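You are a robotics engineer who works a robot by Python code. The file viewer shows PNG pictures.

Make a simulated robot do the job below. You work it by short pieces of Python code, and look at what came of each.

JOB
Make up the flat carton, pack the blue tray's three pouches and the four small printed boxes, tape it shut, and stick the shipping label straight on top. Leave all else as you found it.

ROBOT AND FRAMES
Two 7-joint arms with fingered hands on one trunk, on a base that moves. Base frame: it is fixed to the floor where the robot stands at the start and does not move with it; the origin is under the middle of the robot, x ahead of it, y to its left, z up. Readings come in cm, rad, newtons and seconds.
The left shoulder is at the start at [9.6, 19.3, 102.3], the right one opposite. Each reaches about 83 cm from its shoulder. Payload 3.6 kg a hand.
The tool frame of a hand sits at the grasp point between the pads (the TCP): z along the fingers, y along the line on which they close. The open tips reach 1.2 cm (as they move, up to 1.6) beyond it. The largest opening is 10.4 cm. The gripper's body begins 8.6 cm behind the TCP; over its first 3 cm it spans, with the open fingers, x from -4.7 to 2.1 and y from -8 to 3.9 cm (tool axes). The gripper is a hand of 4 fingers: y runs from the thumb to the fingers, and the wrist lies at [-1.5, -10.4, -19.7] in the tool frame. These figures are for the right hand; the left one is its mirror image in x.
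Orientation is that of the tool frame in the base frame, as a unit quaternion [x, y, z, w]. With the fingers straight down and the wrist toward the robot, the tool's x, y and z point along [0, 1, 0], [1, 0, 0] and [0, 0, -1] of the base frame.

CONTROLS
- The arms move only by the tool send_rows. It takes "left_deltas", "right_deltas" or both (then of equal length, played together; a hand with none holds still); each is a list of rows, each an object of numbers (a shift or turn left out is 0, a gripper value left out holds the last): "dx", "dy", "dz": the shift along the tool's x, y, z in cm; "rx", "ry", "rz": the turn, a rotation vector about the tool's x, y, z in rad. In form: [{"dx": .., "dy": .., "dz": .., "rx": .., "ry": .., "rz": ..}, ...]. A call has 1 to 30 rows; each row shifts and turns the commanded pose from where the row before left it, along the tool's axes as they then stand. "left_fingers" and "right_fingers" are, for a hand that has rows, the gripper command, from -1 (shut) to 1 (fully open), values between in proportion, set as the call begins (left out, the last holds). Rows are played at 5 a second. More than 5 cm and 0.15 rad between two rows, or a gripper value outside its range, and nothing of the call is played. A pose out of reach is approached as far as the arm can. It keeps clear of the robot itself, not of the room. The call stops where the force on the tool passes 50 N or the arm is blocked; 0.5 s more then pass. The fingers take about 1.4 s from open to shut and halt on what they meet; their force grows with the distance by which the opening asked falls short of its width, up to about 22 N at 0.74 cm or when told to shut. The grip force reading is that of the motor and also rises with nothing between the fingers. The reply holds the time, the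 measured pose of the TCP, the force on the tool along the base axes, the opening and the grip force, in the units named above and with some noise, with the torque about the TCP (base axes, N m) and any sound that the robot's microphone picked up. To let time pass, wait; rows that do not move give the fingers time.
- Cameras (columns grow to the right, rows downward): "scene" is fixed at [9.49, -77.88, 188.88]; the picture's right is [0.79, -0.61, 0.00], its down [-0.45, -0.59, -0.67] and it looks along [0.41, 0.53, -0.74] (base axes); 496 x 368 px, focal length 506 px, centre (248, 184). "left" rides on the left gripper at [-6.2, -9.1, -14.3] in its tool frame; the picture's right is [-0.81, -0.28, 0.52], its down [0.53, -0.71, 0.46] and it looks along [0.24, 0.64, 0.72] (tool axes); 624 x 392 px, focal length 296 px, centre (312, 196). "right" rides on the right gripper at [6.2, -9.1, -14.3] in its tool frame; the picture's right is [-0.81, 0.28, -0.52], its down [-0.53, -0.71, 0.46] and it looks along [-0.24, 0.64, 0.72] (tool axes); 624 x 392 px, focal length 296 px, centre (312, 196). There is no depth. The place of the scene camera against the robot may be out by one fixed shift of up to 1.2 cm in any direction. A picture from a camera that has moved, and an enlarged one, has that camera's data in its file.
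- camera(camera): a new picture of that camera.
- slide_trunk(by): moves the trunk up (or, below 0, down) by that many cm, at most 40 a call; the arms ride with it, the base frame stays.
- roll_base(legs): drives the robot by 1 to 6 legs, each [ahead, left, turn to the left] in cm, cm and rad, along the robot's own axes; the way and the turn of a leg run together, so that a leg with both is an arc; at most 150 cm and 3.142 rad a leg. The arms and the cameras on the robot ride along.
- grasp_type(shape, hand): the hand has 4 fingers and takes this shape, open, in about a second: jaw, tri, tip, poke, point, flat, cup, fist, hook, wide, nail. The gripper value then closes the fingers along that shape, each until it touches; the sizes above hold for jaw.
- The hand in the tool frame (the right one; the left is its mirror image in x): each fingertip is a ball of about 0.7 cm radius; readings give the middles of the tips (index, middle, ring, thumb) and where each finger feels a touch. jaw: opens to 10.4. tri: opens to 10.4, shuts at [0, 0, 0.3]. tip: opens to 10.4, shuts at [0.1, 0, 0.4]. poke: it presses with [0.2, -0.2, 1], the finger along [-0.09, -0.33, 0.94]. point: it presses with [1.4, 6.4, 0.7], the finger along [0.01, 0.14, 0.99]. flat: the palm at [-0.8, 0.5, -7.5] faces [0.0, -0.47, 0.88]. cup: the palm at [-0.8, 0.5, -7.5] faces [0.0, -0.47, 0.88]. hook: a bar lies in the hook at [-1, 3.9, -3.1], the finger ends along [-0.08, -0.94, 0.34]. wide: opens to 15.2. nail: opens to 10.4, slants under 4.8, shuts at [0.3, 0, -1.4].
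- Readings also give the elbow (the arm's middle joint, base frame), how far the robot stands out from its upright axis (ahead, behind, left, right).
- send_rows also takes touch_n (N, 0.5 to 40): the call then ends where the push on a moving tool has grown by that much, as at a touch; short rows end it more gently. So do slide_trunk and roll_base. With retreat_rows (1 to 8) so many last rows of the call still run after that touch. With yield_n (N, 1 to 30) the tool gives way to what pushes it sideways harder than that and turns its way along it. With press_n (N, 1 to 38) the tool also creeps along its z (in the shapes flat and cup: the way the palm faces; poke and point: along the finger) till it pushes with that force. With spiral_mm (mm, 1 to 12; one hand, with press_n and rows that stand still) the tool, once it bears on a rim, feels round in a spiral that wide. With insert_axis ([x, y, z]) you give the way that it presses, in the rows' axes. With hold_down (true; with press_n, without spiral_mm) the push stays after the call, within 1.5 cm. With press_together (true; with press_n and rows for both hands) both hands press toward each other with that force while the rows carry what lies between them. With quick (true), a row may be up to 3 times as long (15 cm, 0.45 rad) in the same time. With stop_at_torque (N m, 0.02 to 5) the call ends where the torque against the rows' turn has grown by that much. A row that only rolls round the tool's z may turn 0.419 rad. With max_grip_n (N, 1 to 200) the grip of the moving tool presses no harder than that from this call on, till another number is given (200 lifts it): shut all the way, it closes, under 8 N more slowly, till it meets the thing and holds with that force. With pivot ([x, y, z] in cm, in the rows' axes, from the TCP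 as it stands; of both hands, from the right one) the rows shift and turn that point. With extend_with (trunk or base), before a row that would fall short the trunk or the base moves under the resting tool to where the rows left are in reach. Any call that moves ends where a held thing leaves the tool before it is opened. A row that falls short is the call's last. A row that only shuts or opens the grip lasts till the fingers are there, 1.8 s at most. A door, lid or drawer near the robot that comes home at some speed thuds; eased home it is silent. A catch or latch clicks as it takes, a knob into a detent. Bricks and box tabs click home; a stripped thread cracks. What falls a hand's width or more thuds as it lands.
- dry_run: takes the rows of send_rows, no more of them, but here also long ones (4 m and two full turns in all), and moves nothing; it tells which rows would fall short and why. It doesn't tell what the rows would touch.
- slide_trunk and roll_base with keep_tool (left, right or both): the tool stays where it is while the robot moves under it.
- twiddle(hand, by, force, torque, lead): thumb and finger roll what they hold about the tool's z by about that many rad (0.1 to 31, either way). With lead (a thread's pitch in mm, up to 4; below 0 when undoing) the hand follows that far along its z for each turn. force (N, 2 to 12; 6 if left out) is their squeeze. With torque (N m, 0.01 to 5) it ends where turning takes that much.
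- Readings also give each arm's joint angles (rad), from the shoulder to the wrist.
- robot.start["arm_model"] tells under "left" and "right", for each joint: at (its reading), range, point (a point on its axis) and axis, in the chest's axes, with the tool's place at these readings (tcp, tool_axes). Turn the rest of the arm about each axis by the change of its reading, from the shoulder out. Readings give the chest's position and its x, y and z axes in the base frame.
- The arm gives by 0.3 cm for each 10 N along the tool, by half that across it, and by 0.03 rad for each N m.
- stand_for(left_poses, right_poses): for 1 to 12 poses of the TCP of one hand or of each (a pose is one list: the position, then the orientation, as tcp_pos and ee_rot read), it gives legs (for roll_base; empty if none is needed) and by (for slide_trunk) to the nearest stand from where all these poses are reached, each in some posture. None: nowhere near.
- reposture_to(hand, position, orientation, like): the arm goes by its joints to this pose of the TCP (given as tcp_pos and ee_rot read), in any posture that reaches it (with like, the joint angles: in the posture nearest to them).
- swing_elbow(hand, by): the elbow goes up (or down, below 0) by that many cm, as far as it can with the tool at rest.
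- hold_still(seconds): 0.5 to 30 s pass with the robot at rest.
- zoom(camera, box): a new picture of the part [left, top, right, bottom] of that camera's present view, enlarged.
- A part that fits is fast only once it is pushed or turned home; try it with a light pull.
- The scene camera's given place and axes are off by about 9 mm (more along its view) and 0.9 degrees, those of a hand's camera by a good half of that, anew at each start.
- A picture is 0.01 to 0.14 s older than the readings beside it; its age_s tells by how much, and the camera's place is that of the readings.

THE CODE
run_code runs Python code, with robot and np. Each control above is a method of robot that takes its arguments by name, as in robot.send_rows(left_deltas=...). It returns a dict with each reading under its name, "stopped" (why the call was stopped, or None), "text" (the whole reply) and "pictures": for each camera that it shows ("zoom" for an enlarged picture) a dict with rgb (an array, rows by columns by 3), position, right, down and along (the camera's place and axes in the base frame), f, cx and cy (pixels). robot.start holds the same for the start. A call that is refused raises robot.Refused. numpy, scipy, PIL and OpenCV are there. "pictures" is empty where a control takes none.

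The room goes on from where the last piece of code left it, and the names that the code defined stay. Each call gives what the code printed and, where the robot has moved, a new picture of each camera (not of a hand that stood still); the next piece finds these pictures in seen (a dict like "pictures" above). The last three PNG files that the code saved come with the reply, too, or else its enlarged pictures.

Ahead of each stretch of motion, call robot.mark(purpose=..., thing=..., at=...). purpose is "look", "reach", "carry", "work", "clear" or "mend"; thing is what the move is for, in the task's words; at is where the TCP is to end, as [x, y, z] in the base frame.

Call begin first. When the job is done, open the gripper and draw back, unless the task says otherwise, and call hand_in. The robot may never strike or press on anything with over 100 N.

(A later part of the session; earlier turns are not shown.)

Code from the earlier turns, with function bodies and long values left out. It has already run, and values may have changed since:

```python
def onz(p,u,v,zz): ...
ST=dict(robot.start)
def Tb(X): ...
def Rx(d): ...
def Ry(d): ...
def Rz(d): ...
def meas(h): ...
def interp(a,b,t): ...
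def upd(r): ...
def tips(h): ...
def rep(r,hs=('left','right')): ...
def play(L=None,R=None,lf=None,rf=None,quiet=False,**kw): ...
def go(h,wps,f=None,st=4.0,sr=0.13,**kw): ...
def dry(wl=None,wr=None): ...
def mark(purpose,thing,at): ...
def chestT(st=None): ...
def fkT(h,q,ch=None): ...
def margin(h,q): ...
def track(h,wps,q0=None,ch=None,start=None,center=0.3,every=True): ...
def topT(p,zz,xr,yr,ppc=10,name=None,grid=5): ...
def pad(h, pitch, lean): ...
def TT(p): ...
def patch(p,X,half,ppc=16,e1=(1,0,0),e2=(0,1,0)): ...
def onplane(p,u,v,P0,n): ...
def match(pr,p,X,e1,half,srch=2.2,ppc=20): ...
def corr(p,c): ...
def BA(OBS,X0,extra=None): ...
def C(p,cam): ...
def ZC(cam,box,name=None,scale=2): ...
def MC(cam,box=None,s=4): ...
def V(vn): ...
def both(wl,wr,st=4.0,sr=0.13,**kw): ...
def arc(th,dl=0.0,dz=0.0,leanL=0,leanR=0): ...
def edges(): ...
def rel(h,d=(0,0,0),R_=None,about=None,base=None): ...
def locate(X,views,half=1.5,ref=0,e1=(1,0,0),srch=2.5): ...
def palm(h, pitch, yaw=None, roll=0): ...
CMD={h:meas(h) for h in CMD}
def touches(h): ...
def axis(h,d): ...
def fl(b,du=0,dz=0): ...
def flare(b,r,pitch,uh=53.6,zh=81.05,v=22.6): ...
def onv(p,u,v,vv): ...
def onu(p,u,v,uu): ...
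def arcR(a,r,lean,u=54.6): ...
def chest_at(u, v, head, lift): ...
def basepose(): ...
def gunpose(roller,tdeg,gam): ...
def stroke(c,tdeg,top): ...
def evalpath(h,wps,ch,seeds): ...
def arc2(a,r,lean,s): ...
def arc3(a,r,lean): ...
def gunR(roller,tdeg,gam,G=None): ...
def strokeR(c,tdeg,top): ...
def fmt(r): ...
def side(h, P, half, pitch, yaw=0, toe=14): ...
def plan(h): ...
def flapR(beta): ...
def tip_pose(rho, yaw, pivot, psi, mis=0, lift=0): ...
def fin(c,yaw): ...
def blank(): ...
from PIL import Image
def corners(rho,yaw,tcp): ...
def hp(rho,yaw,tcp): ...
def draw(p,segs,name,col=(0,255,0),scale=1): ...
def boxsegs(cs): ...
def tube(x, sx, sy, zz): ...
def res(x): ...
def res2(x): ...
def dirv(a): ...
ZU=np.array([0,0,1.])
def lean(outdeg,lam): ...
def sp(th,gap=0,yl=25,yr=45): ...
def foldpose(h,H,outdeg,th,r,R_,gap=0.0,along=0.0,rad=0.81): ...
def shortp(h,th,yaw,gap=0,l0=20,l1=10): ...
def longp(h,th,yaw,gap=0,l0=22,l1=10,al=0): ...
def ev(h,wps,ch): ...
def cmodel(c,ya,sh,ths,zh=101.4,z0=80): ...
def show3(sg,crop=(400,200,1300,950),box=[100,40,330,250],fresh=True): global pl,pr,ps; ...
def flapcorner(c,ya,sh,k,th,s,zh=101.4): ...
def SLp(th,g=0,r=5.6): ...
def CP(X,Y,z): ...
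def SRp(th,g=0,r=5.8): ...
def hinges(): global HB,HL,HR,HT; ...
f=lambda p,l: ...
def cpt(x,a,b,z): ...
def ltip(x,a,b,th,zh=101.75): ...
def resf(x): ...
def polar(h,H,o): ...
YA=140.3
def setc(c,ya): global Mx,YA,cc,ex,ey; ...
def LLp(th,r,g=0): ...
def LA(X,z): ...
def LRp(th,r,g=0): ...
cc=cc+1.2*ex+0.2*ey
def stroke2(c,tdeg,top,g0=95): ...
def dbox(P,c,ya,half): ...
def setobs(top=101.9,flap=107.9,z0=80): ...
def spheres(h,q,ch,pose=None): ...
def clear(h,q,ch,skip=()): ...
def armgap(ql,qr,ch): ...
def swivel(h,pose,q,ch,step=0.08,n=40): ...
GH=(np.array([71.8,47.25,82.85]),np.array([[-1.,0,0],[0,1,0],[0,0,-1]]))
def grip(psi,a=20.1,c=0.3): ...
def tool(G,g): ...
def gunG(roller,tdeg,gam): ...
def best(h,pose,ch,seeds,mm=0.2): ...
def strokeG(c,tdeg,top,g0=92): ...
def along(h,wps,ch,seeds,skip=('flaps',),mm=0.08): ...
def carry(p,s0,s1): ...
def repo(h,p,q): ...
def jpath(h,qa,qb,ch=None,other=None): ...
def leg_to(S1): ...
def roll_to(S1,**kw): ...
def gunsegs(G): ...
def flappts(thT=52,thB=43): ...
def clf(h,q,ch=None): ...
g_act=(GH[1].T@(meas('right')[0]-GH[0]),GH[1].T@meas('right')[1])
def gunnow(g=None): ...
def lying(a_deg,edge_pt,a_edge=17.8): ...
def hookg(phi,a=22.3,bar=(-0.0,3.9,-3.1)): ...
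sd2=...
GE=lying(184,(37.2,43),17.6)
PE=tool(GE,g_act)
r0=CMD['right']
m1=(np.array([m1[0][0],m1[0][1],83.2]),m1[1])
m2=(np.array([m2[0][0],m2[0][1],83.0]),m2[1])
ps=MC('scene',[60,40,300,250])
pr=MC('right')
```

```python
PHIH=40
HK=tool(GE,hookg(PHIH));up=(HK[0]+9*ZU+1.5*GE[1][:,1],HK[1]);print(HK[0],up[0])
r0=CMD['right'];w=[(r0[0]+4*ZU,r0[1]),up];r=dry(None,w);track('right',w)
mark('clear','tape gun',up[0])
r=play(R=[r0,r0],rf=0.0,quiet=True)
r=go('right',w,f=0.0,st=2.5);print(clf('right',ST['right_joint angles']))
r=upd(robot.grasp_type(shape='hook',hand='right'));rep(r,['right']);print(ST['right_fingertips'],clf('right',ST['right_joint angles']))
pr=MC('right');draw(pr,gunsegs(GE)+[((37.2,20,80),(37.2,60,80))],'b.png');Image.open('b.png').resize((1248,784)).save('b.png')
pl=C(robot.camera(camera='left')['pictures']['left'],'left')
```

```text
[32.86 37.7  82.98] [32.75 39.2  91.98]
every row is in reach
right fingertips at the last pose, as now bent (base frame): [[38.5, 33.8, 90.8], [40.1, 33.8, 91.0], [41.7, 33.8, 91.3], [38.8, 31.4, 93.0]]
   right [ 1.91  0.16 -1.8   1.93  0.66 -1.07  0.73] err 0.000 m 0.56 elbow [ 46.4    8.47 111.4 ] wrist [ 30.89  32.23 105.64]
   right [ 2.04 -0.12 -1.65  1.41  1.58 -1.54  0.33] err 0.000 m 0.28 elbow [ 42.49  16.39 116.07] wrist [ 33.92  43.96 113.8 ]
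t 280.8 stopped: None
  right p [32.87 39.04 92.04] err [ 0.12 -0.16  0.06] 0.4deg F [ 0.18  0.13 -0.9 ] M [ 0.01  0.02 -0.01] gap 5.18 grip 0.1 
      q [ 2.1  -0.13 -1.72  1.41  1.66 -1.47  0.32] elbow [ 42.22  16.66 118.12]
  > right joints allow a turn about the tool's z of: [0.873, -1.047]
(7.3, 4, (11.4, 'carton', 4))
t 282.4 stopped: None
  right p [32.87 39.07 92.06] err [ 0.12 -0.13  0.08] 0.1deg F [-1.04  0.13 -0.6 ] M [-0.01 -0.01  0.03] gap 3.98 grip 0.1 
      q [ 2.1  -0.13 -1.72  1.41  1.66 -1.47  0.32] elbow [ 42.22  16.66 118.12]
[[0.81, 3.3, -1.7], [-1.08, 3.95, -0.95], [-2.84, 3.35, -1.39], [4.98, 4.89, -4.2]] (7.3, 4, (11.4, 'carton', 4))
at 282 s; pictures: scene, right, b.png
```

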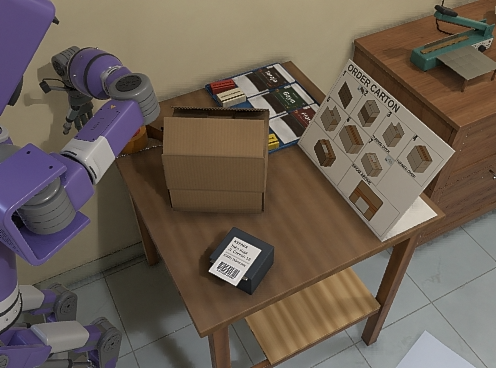

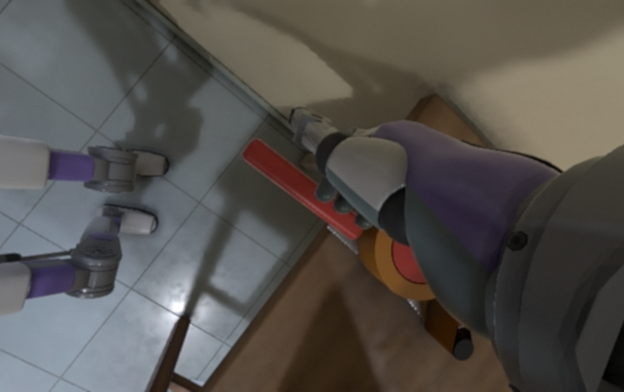

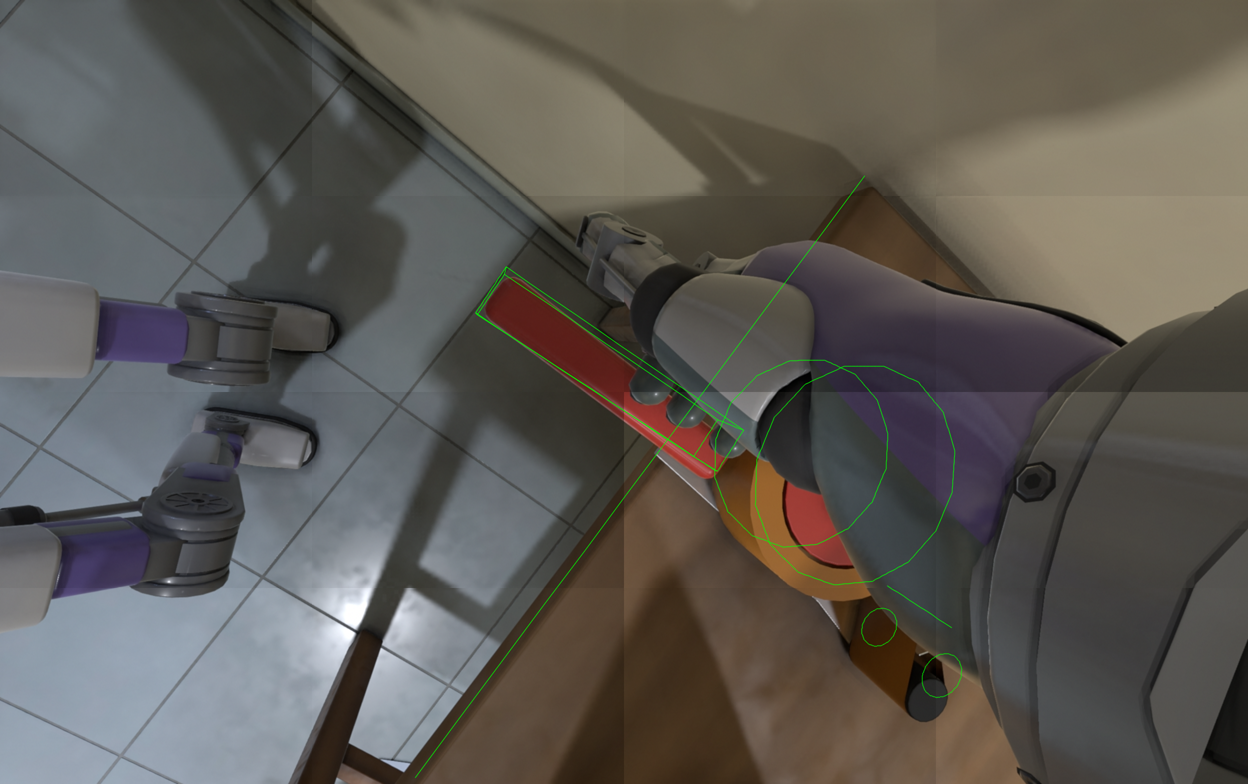

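```python
rol=onz(pr,927*2,700*2,85.4);he=onz(pr,497*2,296*2,84.5);print(rol,he)
d=he-rol;ang=np.degrees(np.arctan2(d[1],d[0]))+np.degrees(np.arctan2(3.6,29.2));print(ang%360,np.hypot(d[0],d[1]))
a_=dirv(ang);GE2=(np.array([rol[0],rol[1],82.85]),np.column_stack([a_,np.cross(-ZU,a_),-ZU]))
draw(pr,gunsegs(GE2)+[((37.2,20,80),(37.2,60,80))],'b.png');Image.open('b.png').crop((800,300,2200,1500)).save('b.png')
p=ZC('scene',[35,50,135,150]);T=meas('right');L=lambda x,fd,pn:T[0]+T[1]@(np.array([x,0.5,-7.5])+fd*np.array([0,.88,.47])+pn*np.array([0,-.47,.88]))
draw(p,gunsegs(GE2)+[(L(0.8,0,0),L(0.8,8,0)),(L(0.8,8,0),L(0.8,8,4))],'a.png',scale=2)
```

```text
[55.15 39.16 85.4 ] [25.79 42.13 84.5 ]
181.2523394020159 29.51068665936367
at 282 s; pictures: b.png, a.png
```

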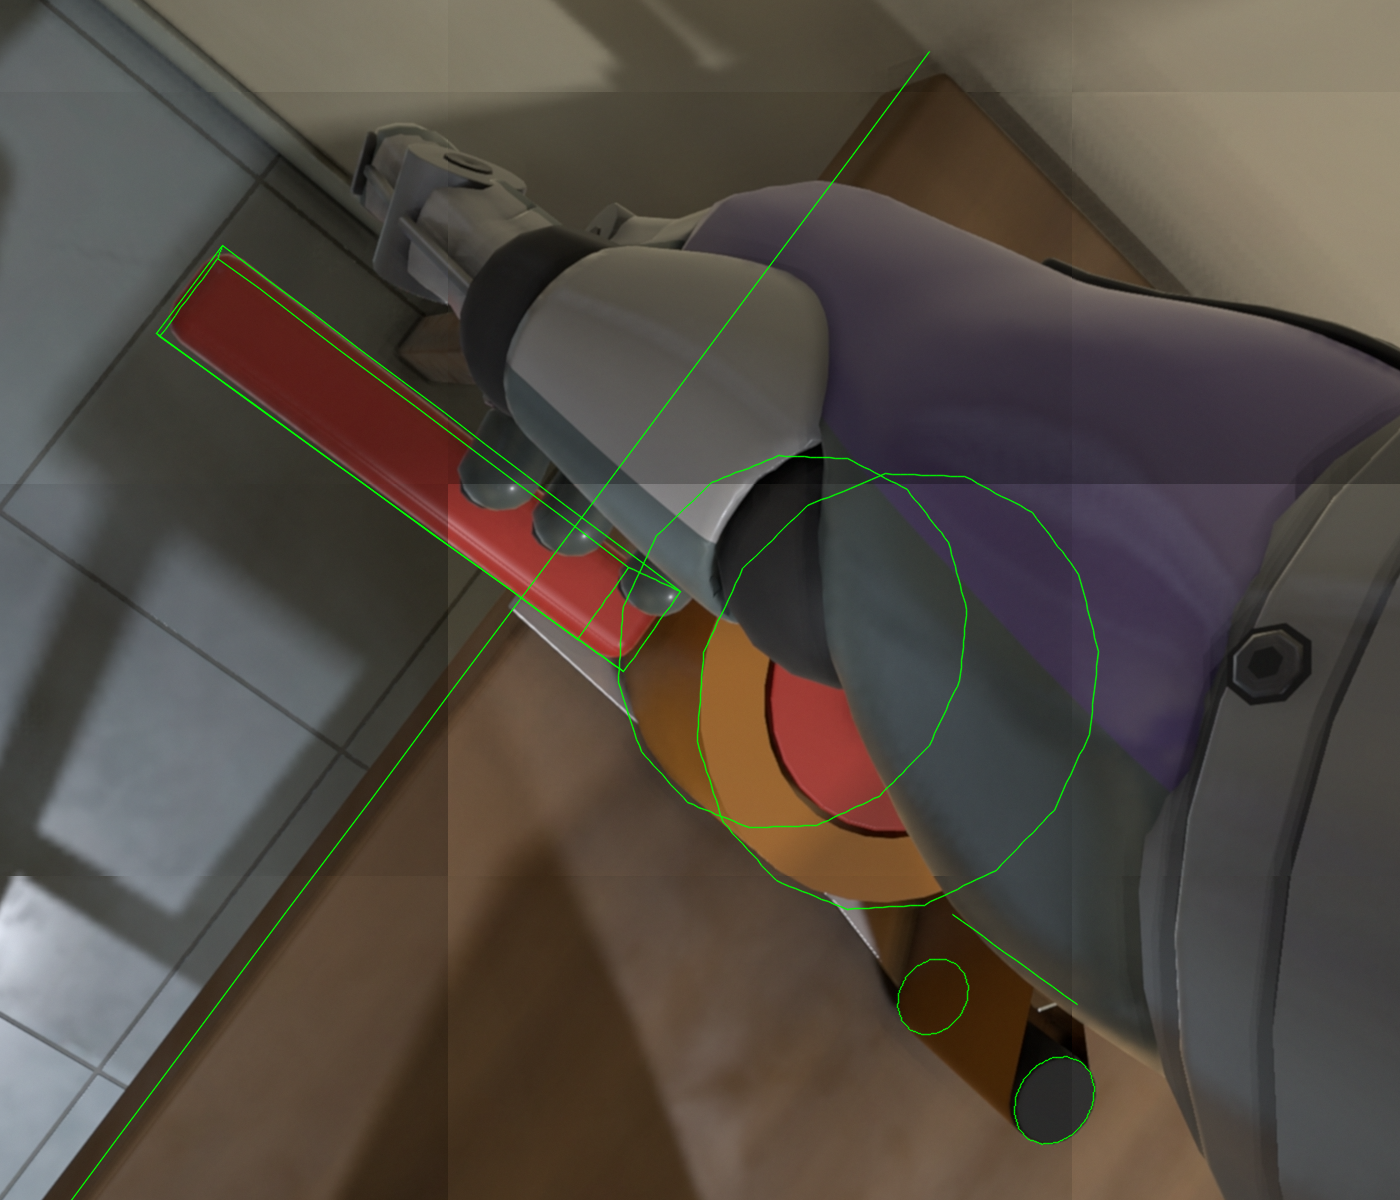

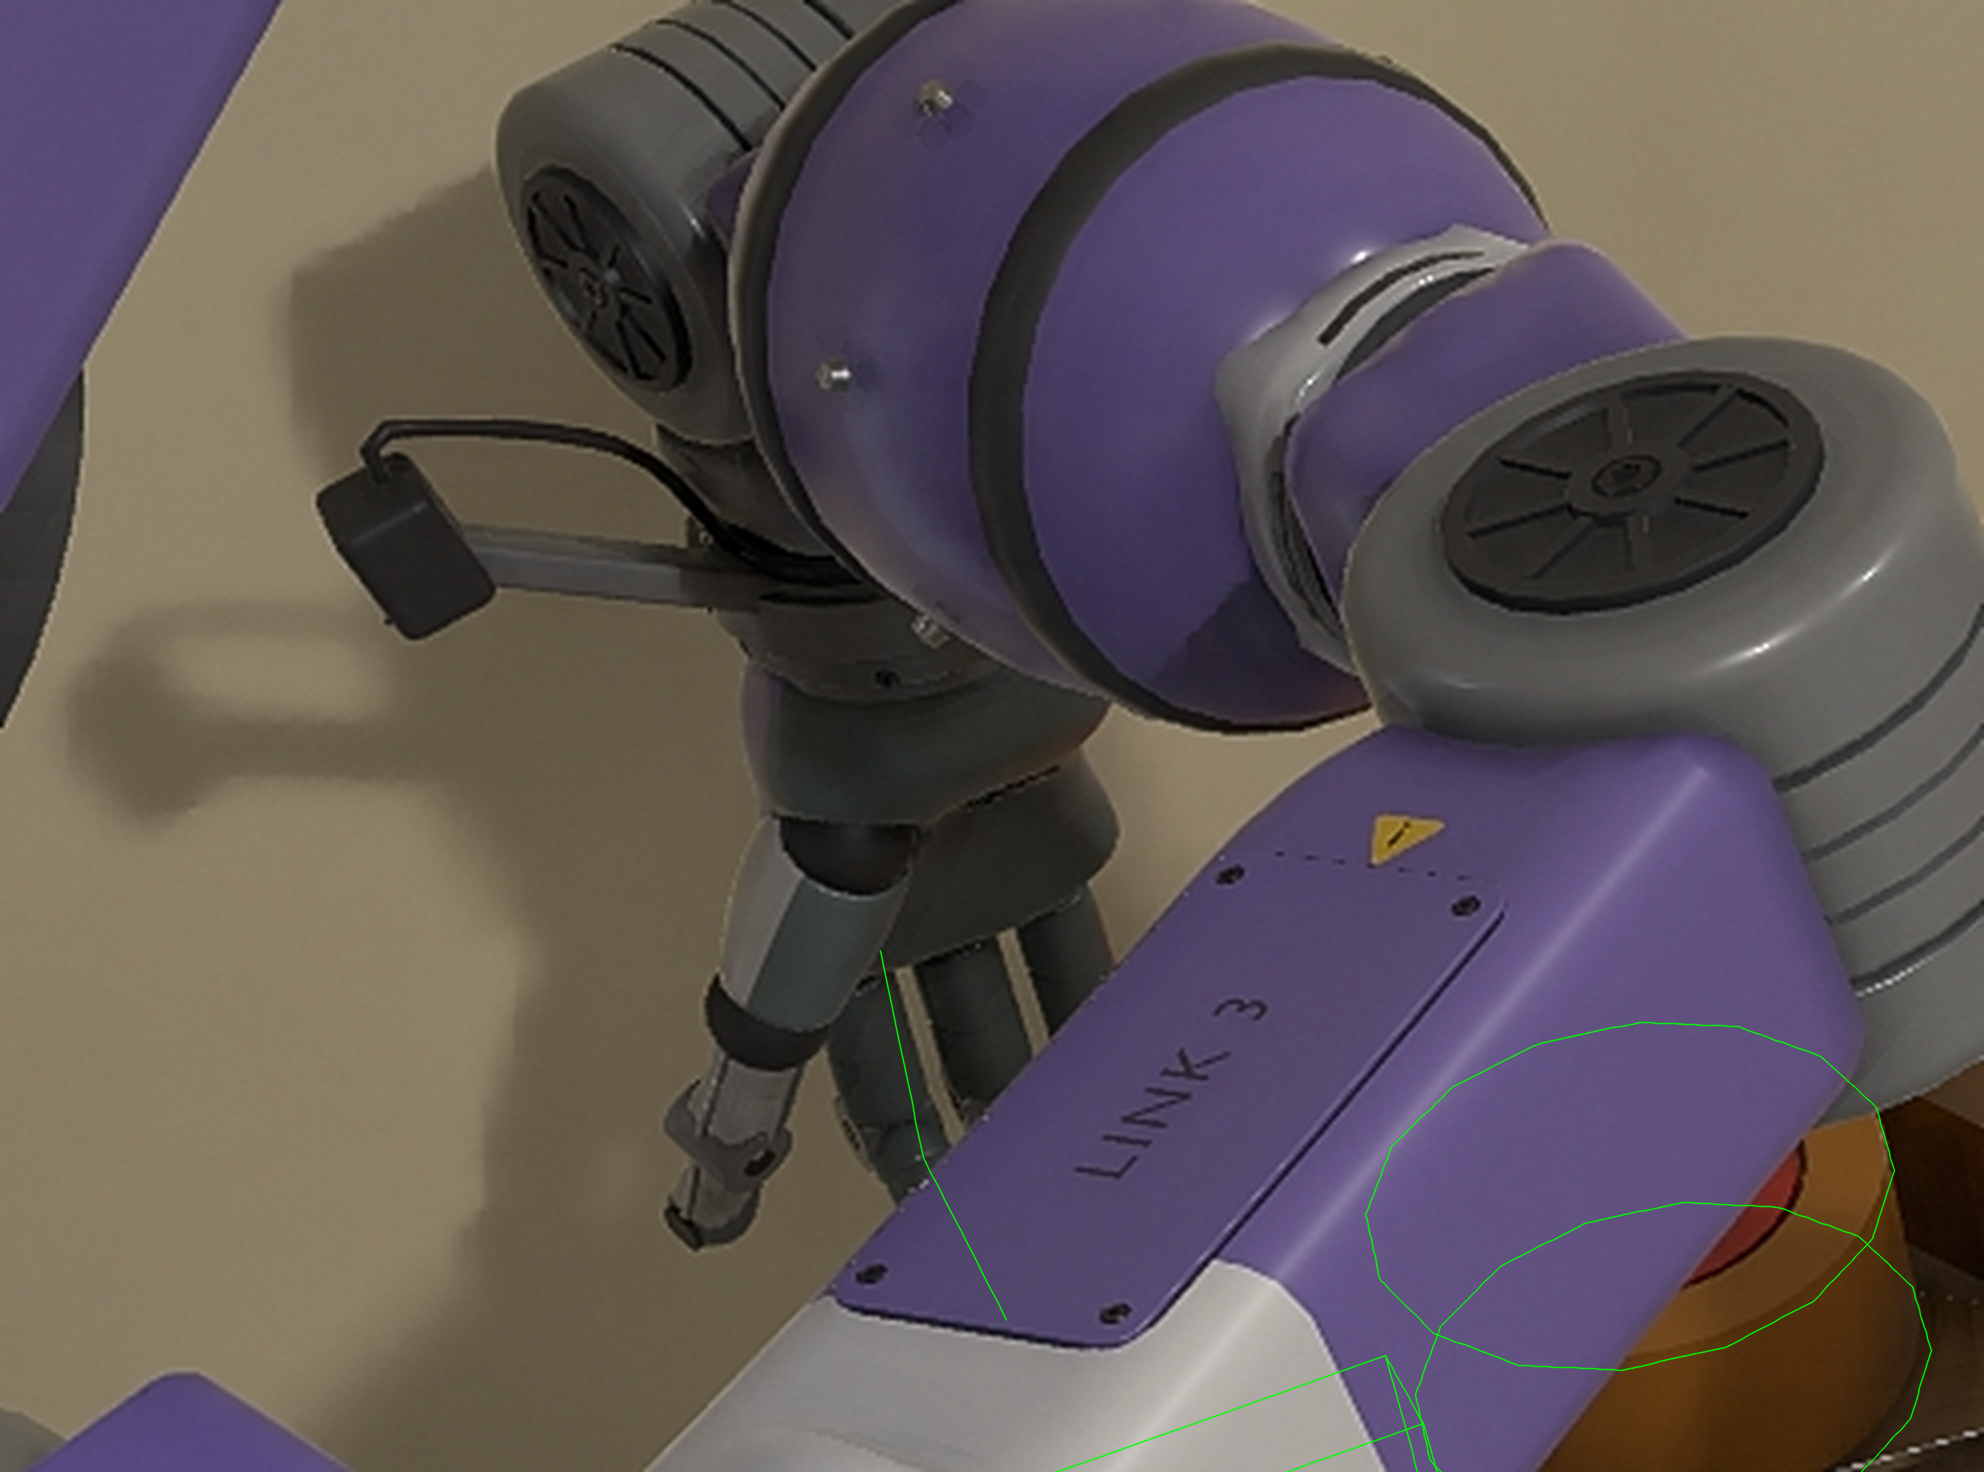

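```python
FDv=np.array([0,.88,.47]);FDv/=np.linalg.norm(FDv);PNv=np.cross([1,0,0],FDv)
def HL_(x,fd,pn): return np.array([x,0.5,-7.5])+fd*FDv+pn*PNv
def toH(p): d=np.array(p)-[0,0.5,-7.5];return np.array([d[0],d@FDv,d@PNv])
def hook2(phi=58,sig=13,a=22.2,fd=3.2,pn=2.3):
    R_=Rz(sig)@Rx(phi);return (np.array([a,3.6,0])-R_@HL_(-1,fd,pn),R_)
for phi in(50,55,60):
    P=tool(GE2,hook2(phi));Pu=tool(GE2,hook2(phi,fd=12.5,pn=4))
    o=[(int(np.array(fkT('right',q)[2])[3][2]),min(clf('right',q)[0],clf('right',q)[2][0]),round(margin('right',q),2)) for q in swivel('right',P,ST['right_joint angles'],chestT(),step=0.15,n=15)];o.sort();print(phi,P[0],P[0]+P[1]@[-1.5,-10.4,-19.7],o)
    r=dry(None,[tool(GE2,hook2(phi,pn=4.5)),P])
T=meas('right');print('handle now in hand',toH(T[1].T@(GE2[0]+GE2[1]@[22.2,3.6,0]-T[0])))
```

```text
50 [30.98 38.1  82.02] [ 34.16  46.02 102.65] [(99, 6.8, 0.02), (100, 5.2, 0.09), (102, 3.9, 0.16), (104, 3.2, 0.19), (106, 3.6, 0.19), (109, 4.3, 0.18), (111, 5.2, 0.16), (114, 6.6, 0.12), (116, 7.0, 0.08), (118, 7.0, 0.03)]
every row is in reach
right fingertips at the last pose, as now bent (base frame): [[37.3, 35.8, 80.5], [39.1, 35.0, 79.7], [40.6, 34.3, 80.4], [34.5, 40.1, 80.9]]
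55 [30.97 38.04 82.41] [ 34.51  47.7  102.23] [(102, 6.3, 0.06), (103, 5.4, 0.12), (105, 5.1, 0.13), (107, 5.5, 0.13), (109, 5.9, 0.11), (111, 6.6, 0.09), (113, 6.8, 0.06), (115, 6.8, 0.02)]
every row is in reach
right fingertips at the last pose, as now bent (base frame): [[37.3, 35.6, 80.6], [39.0, 34.8, 79.8], [40.6, 34.1, 80.5], [34.5, 40.0, 80.8]]
60 [30.97 38.02 82.81] [ 34.85  49.33 101.66] [(103, 6.5, 0.03), (104, 6.5, 0.04), (106, 6.5, 0.05), (107, 6.5, 0.05), (109, 6.5, 0.03), (110, 6.5, 0.02)]
right hand would fall short: row 1 (row 1: joint 2 at its end (1 is at the shoulder); short by 1.2 cm and 0.052 rad; another posture of the arm reaches the last pose; with extend_with the robot looks for a place from which the rows are in reach)
right fingertips at the last pose, as now bent (base frame): [[37.2, 35.4, 80.7], [38.9, 34.5, 79.9], [40.5, 34.0, 80.6], [34.4, 39.8, 80.6]]
handle now in hand [-0.24 12.83  7.31]
at 282 s; pictures: scene
```

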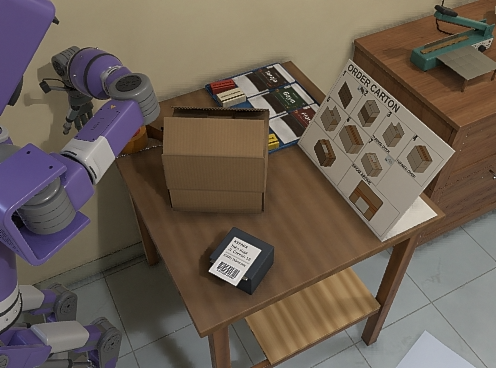

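```python
mark('reach','tape gun',tool(GE2,hook2(53))[0])
r=upd(robot.grasp_type(shape='flat',hand='right'));print([toH(t).round(1).tolist() for t in ST['right_fingertips']])
w=[tool(GE2,hook2(53,fd=8,pn=4.6)),tool(GE2,hook2(53,fd=3.4,pn=4.0))];r=dry(None,w)
r=go('right',w,st=2.5);print(clf('right',ST['right_joint angles']),tips('right'))
pr=MC('right');draw(pr,gunsegs(GE2)+[((37.2,20,80),(37.2,60,80))],'b.png');Image.open('b.png').crop((600,100,2200,1500)).save('b.png')
p=ZC('scene',[25,70,145,190]);draw(p,gunsegs(GE2),'a.png',scale=1)
```

```text
[[1.2, 10.4, 0.2], [-1.1, 11.3, 0.5], [-3.2, 10.3, 0.8], [4.1, 5.8, 0.1]]
every row is in reach
right fingertips at the last pose, as now bent (base frame): [[39.1, 41.5, 76.5], [41.2, 40.5, 75.5], [43.0, 39.3, 76.4], [36.2, 42.0, 81.0]]
t 284.8 stopped: None
  right p [31.18 39.6  82.79] err [-0.13 -0.07  0.08] 0.3deg F [0.39 0.07 0.4 ] M [ 0.01 -0.02  0.01] gap 0.02 grip 0.1 
      q [ 1.76 -0.31 -1.66  0.97  1.44 -1.68  0.39] elbow [ 37.21  20.42 108.1 ]
  > right joints allow a turn about the tool's z of: [0.524, -0.698]
(6.3, 4, (6.6, 'carton', 4)) [[31.59 46.95 76.58]
 [33.8  47.15 75.48]
 [35.85 46.46 76.49]
 [28.72 47.45 81.19]]
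at 285 s; pictures: scene, right, b.png, a.png
```

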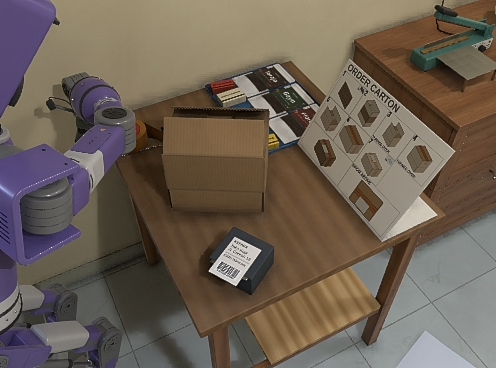

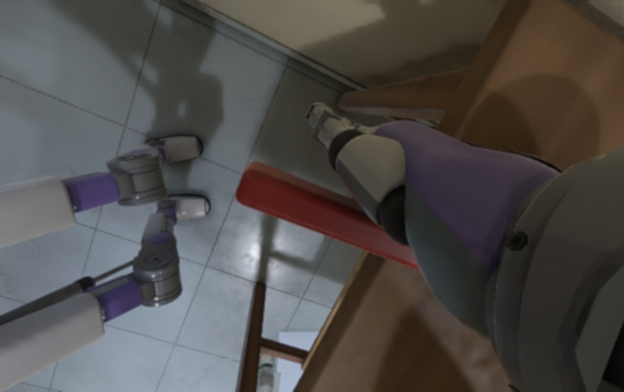

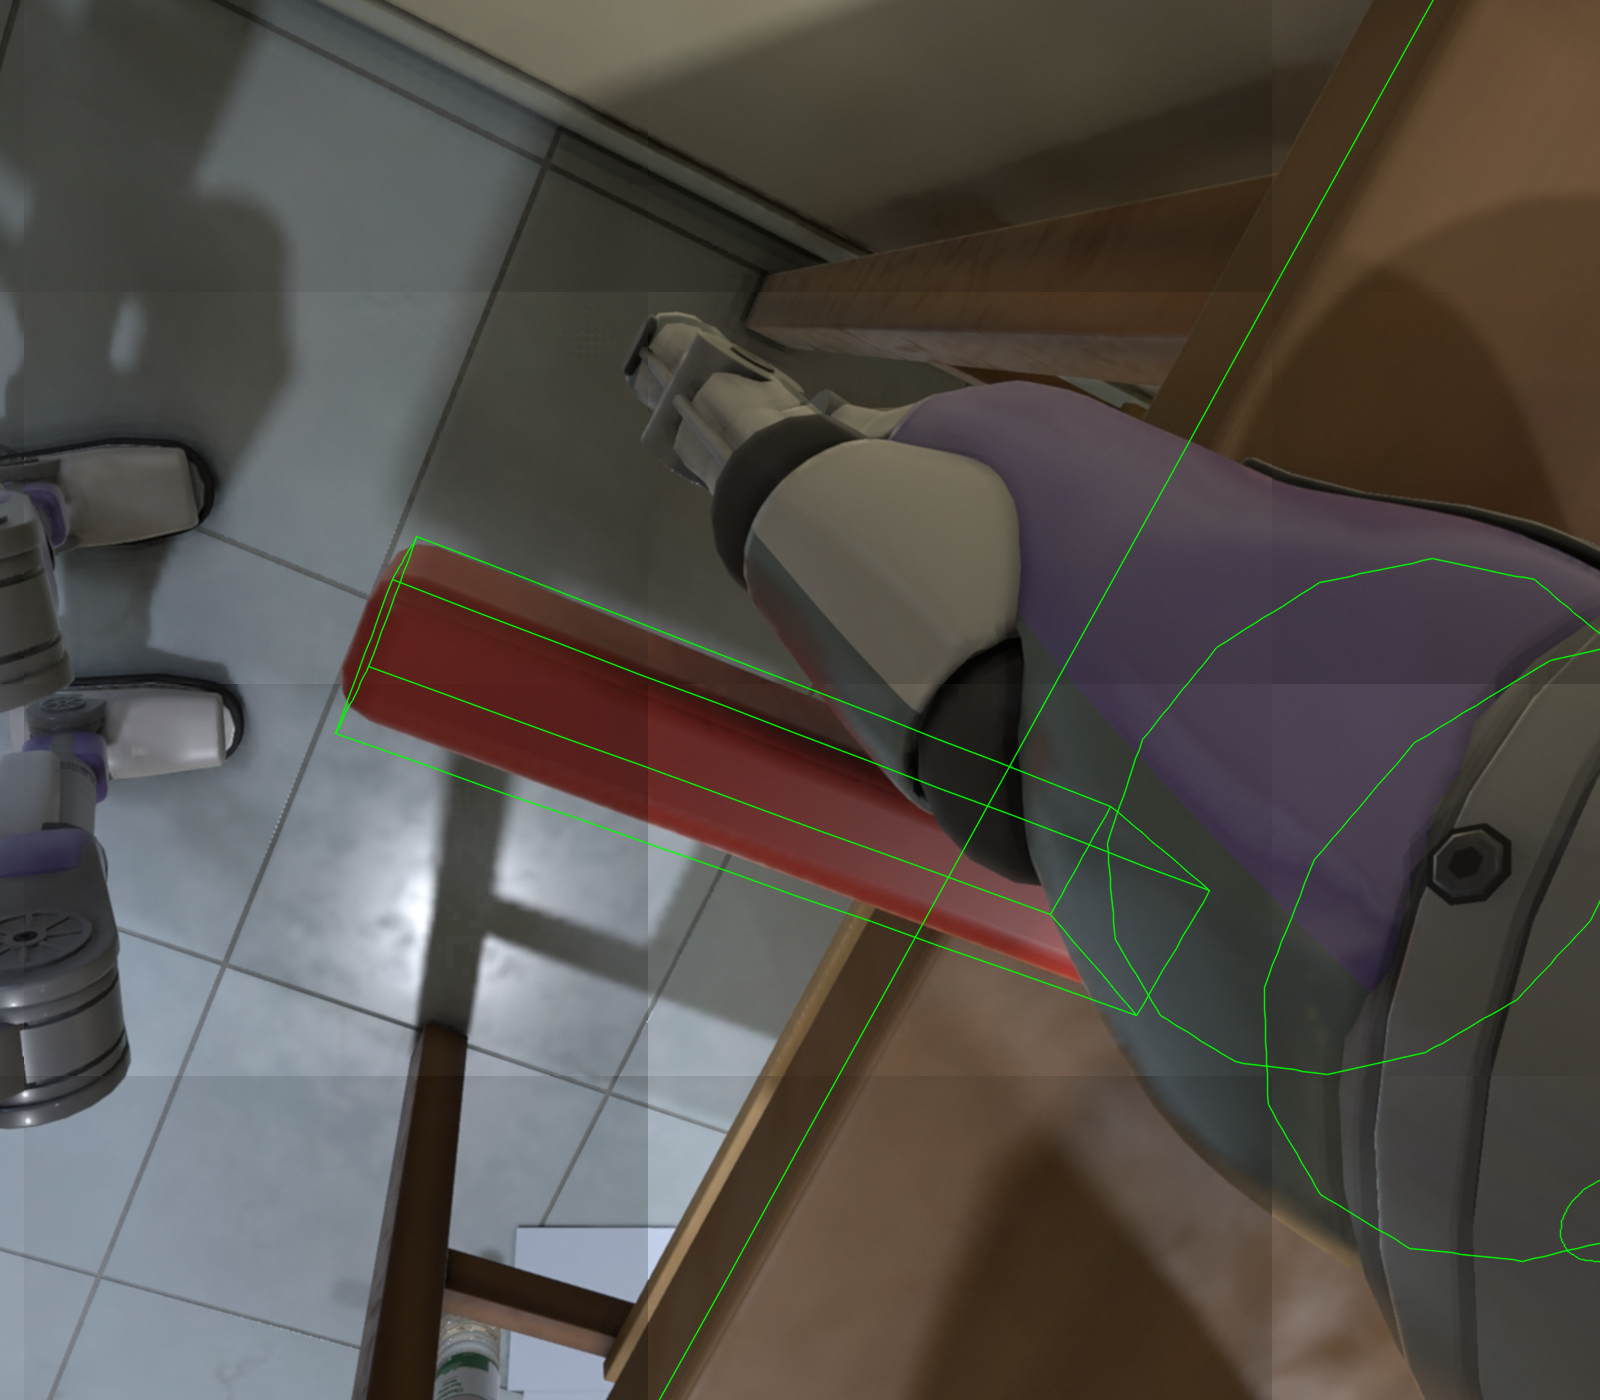

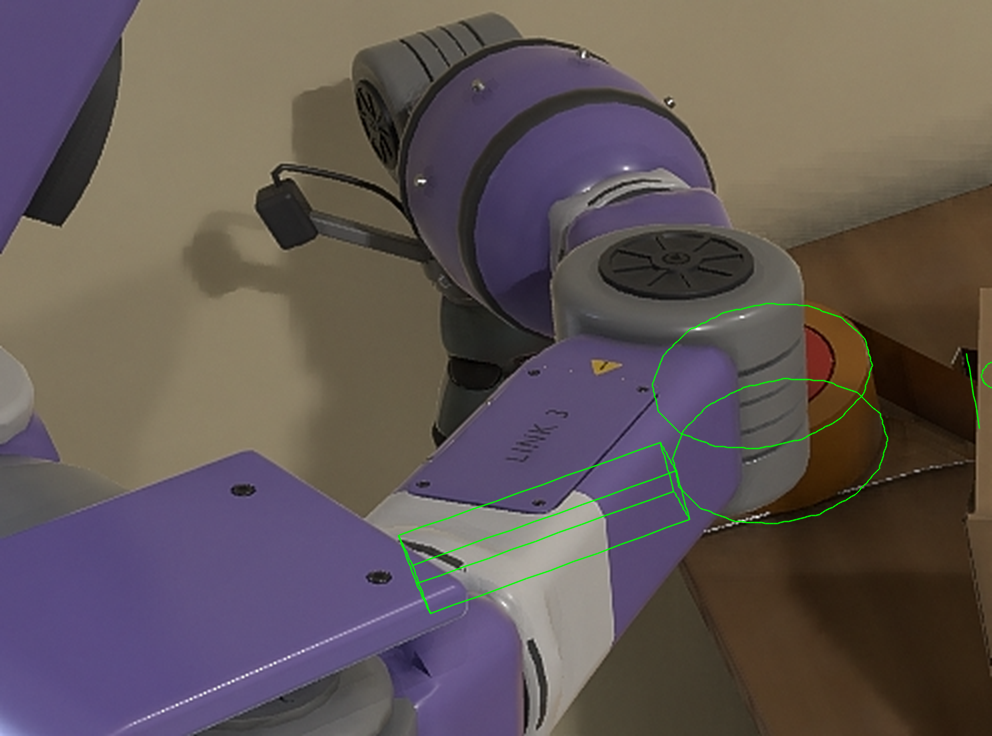

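```python
P=tool(GE2,hook2(53,a=22.4,fd=3.3,pn=2.3))
r=go('right',[P],st=0.6)
r=upd(robot.grasp_type(shape='hook',hand='right'));rep(r,['right']);print([toH(t).round(1).tolist() for t in ST['right_fingertips']])
pr=MC('right');draw(pr,gunsegs(GE2),'b.png');Image.open('b.png').crop((600,100,2200,1500)).save('b.png')
p=ZC('scene',[25,70,175,190]);draw(p,gunsegs(GE2),'a.png',scale=1)
```

```text
t 285.9 stopped: None
  right p [30.7  37.94 82.44] err [-0.07 -0.1   0.09] 0.3deg F [-0.48 -0.18  0.3 ] M [-0.02 -0.02  0.  ] gap 0.02 grip 0.1 
      q [ 1.75 -0.25 -1.66  1.1   1.43 -1.67  0.45] elbow [ 38.55  18.65 107.51]
  > right joints allow a turn about the tool's z of: [0.698, -0.873]
t 286.8 stopped: None
  right p [30.69 37.96 82.44] err [-0.08 -0.08  0.09] 0.3deg F [-0.18 -0.13 -0.2 ] M [-0.06 -0.02  0.  ] gap 4.01 grip 0.0 
      q [ 1.75 -0.25 -1.66  1.1   1.43 -1.67  0.45] elbow [ 38.66  18.82 107.69]
  > right_touch: [[0.9, 3.0, -1.99], -, -, -]
[[0.8, 5.4, 3.8], [-1.1, 6.1, 4.1], [-2.7, 5.4, 4.0], [4.9, 5.5, 0.7]]
at 287 s; pictures: scene, right, b.png, a.png
```

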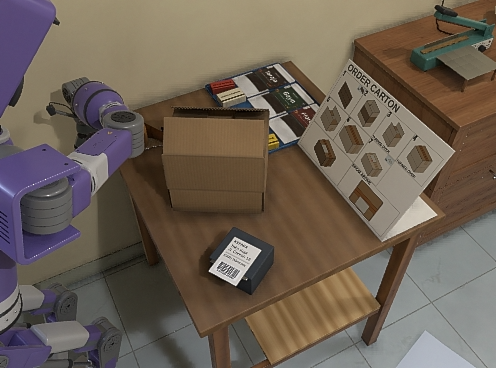

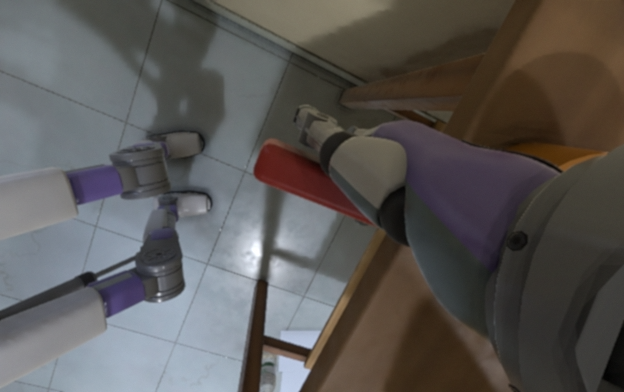

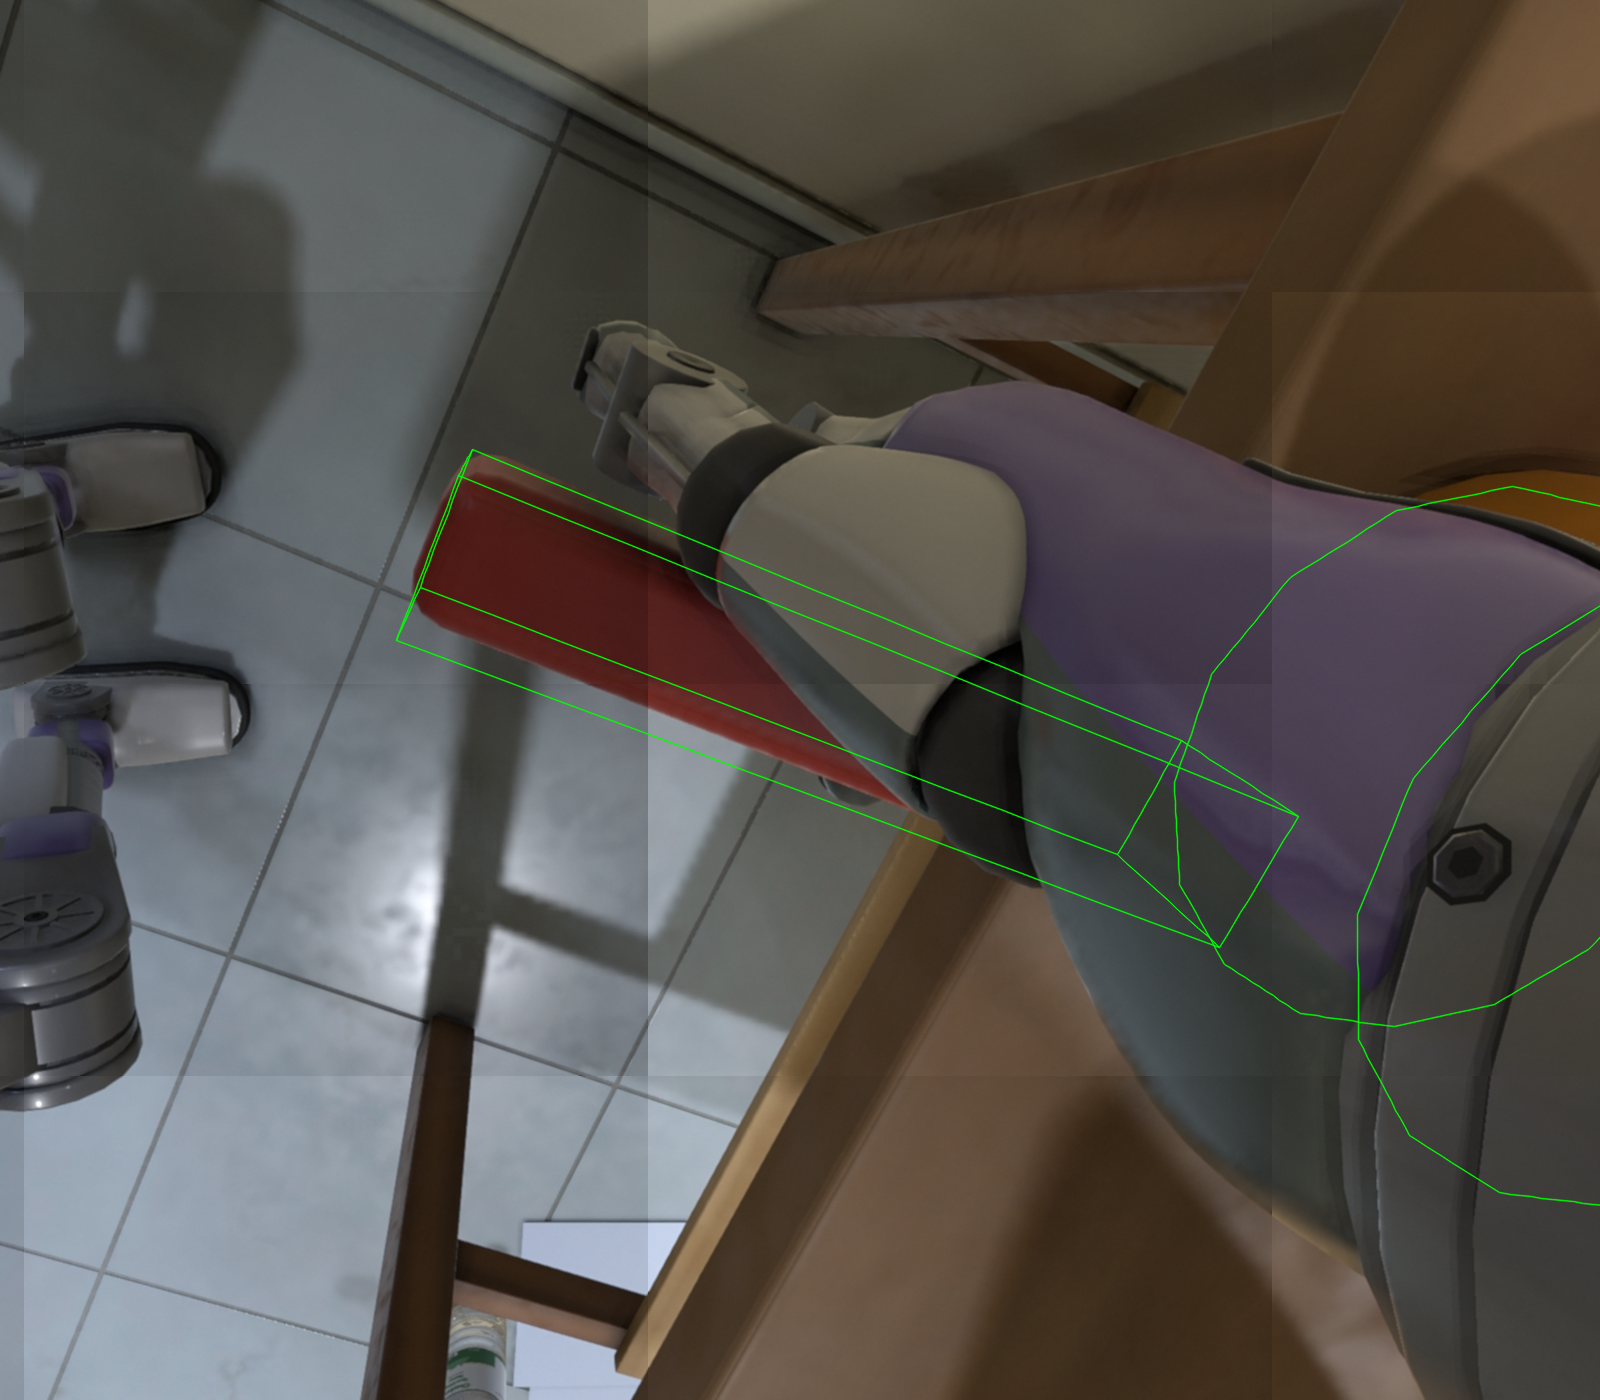

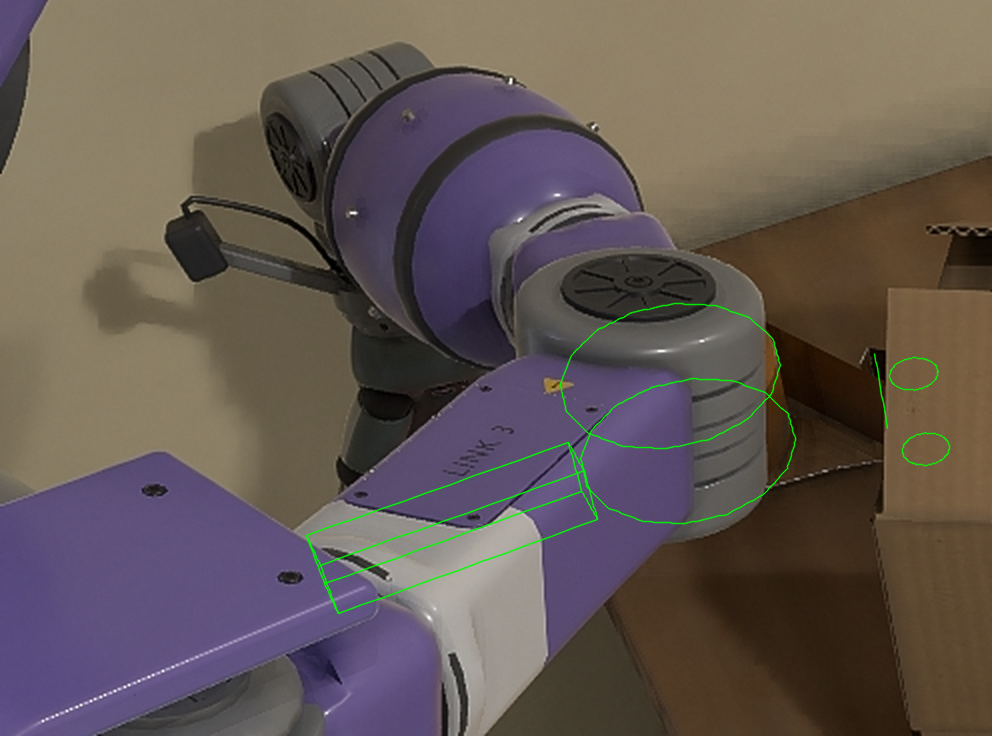

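```python
P=CMD['right']
r=play(R=[P],rf=-1,max_grip_n=200,quiet=True);r=play(R=[P]*4,rf=-1)
print([toH(t).round(1).tolist() for t in ST['right_fingertips']]);print(ST.get('right_touch'))
pr=MC('right');draw(pr,gunsegs(GE2),'b.png');Image.open('b.png').crop((600,100,2200,1500)).save('b.png')
p=ZC('scene',[25,70,175,190]);draw(p,gunsegs(GE2),'a.png',scale=1)
```

```text
t 288.8 stopped: None
  right p [30.69 37.95 82.42] err [-0.08 -0.09  0.07] 0.4deg F [0.33 0.46 0.5 ] M [-0.01  0.17  0.  ] gap 2.38 grip 21.6 
      q [ 1.75 -0.25 -1.66  1.1   1.43 -1.68  0.45] elbow [ 38.37  18.55 107.62]
  > left_mean force: [0.1, -0.06, 0.02]
  > right_mean force: [0.62, 0.31, 0.18]
  > right_touch: [[0.8, 1.78, -2.63], [-0.92, 1.86, -2.78], [-3.24, 3.93, -4.73], [2.77, 0.58, -6.23]]
  > right joints allow a turn about the tool's z of: [0.698, -0.873]
[[0.8, 3.8, 3.8], [-1.0, 2.1, 3.9], [-2.7, 2.8, 3.6], [4.9, 5.3, 0.9]]
[[0.8, 1.78, -2.63], [-0.92, 1.86, -2.78], [-3.24, 3.93, -4.73], [2.77, 0.58, -6.23]]
at 289 s; pictures: scene, right, b.png, a.png
```

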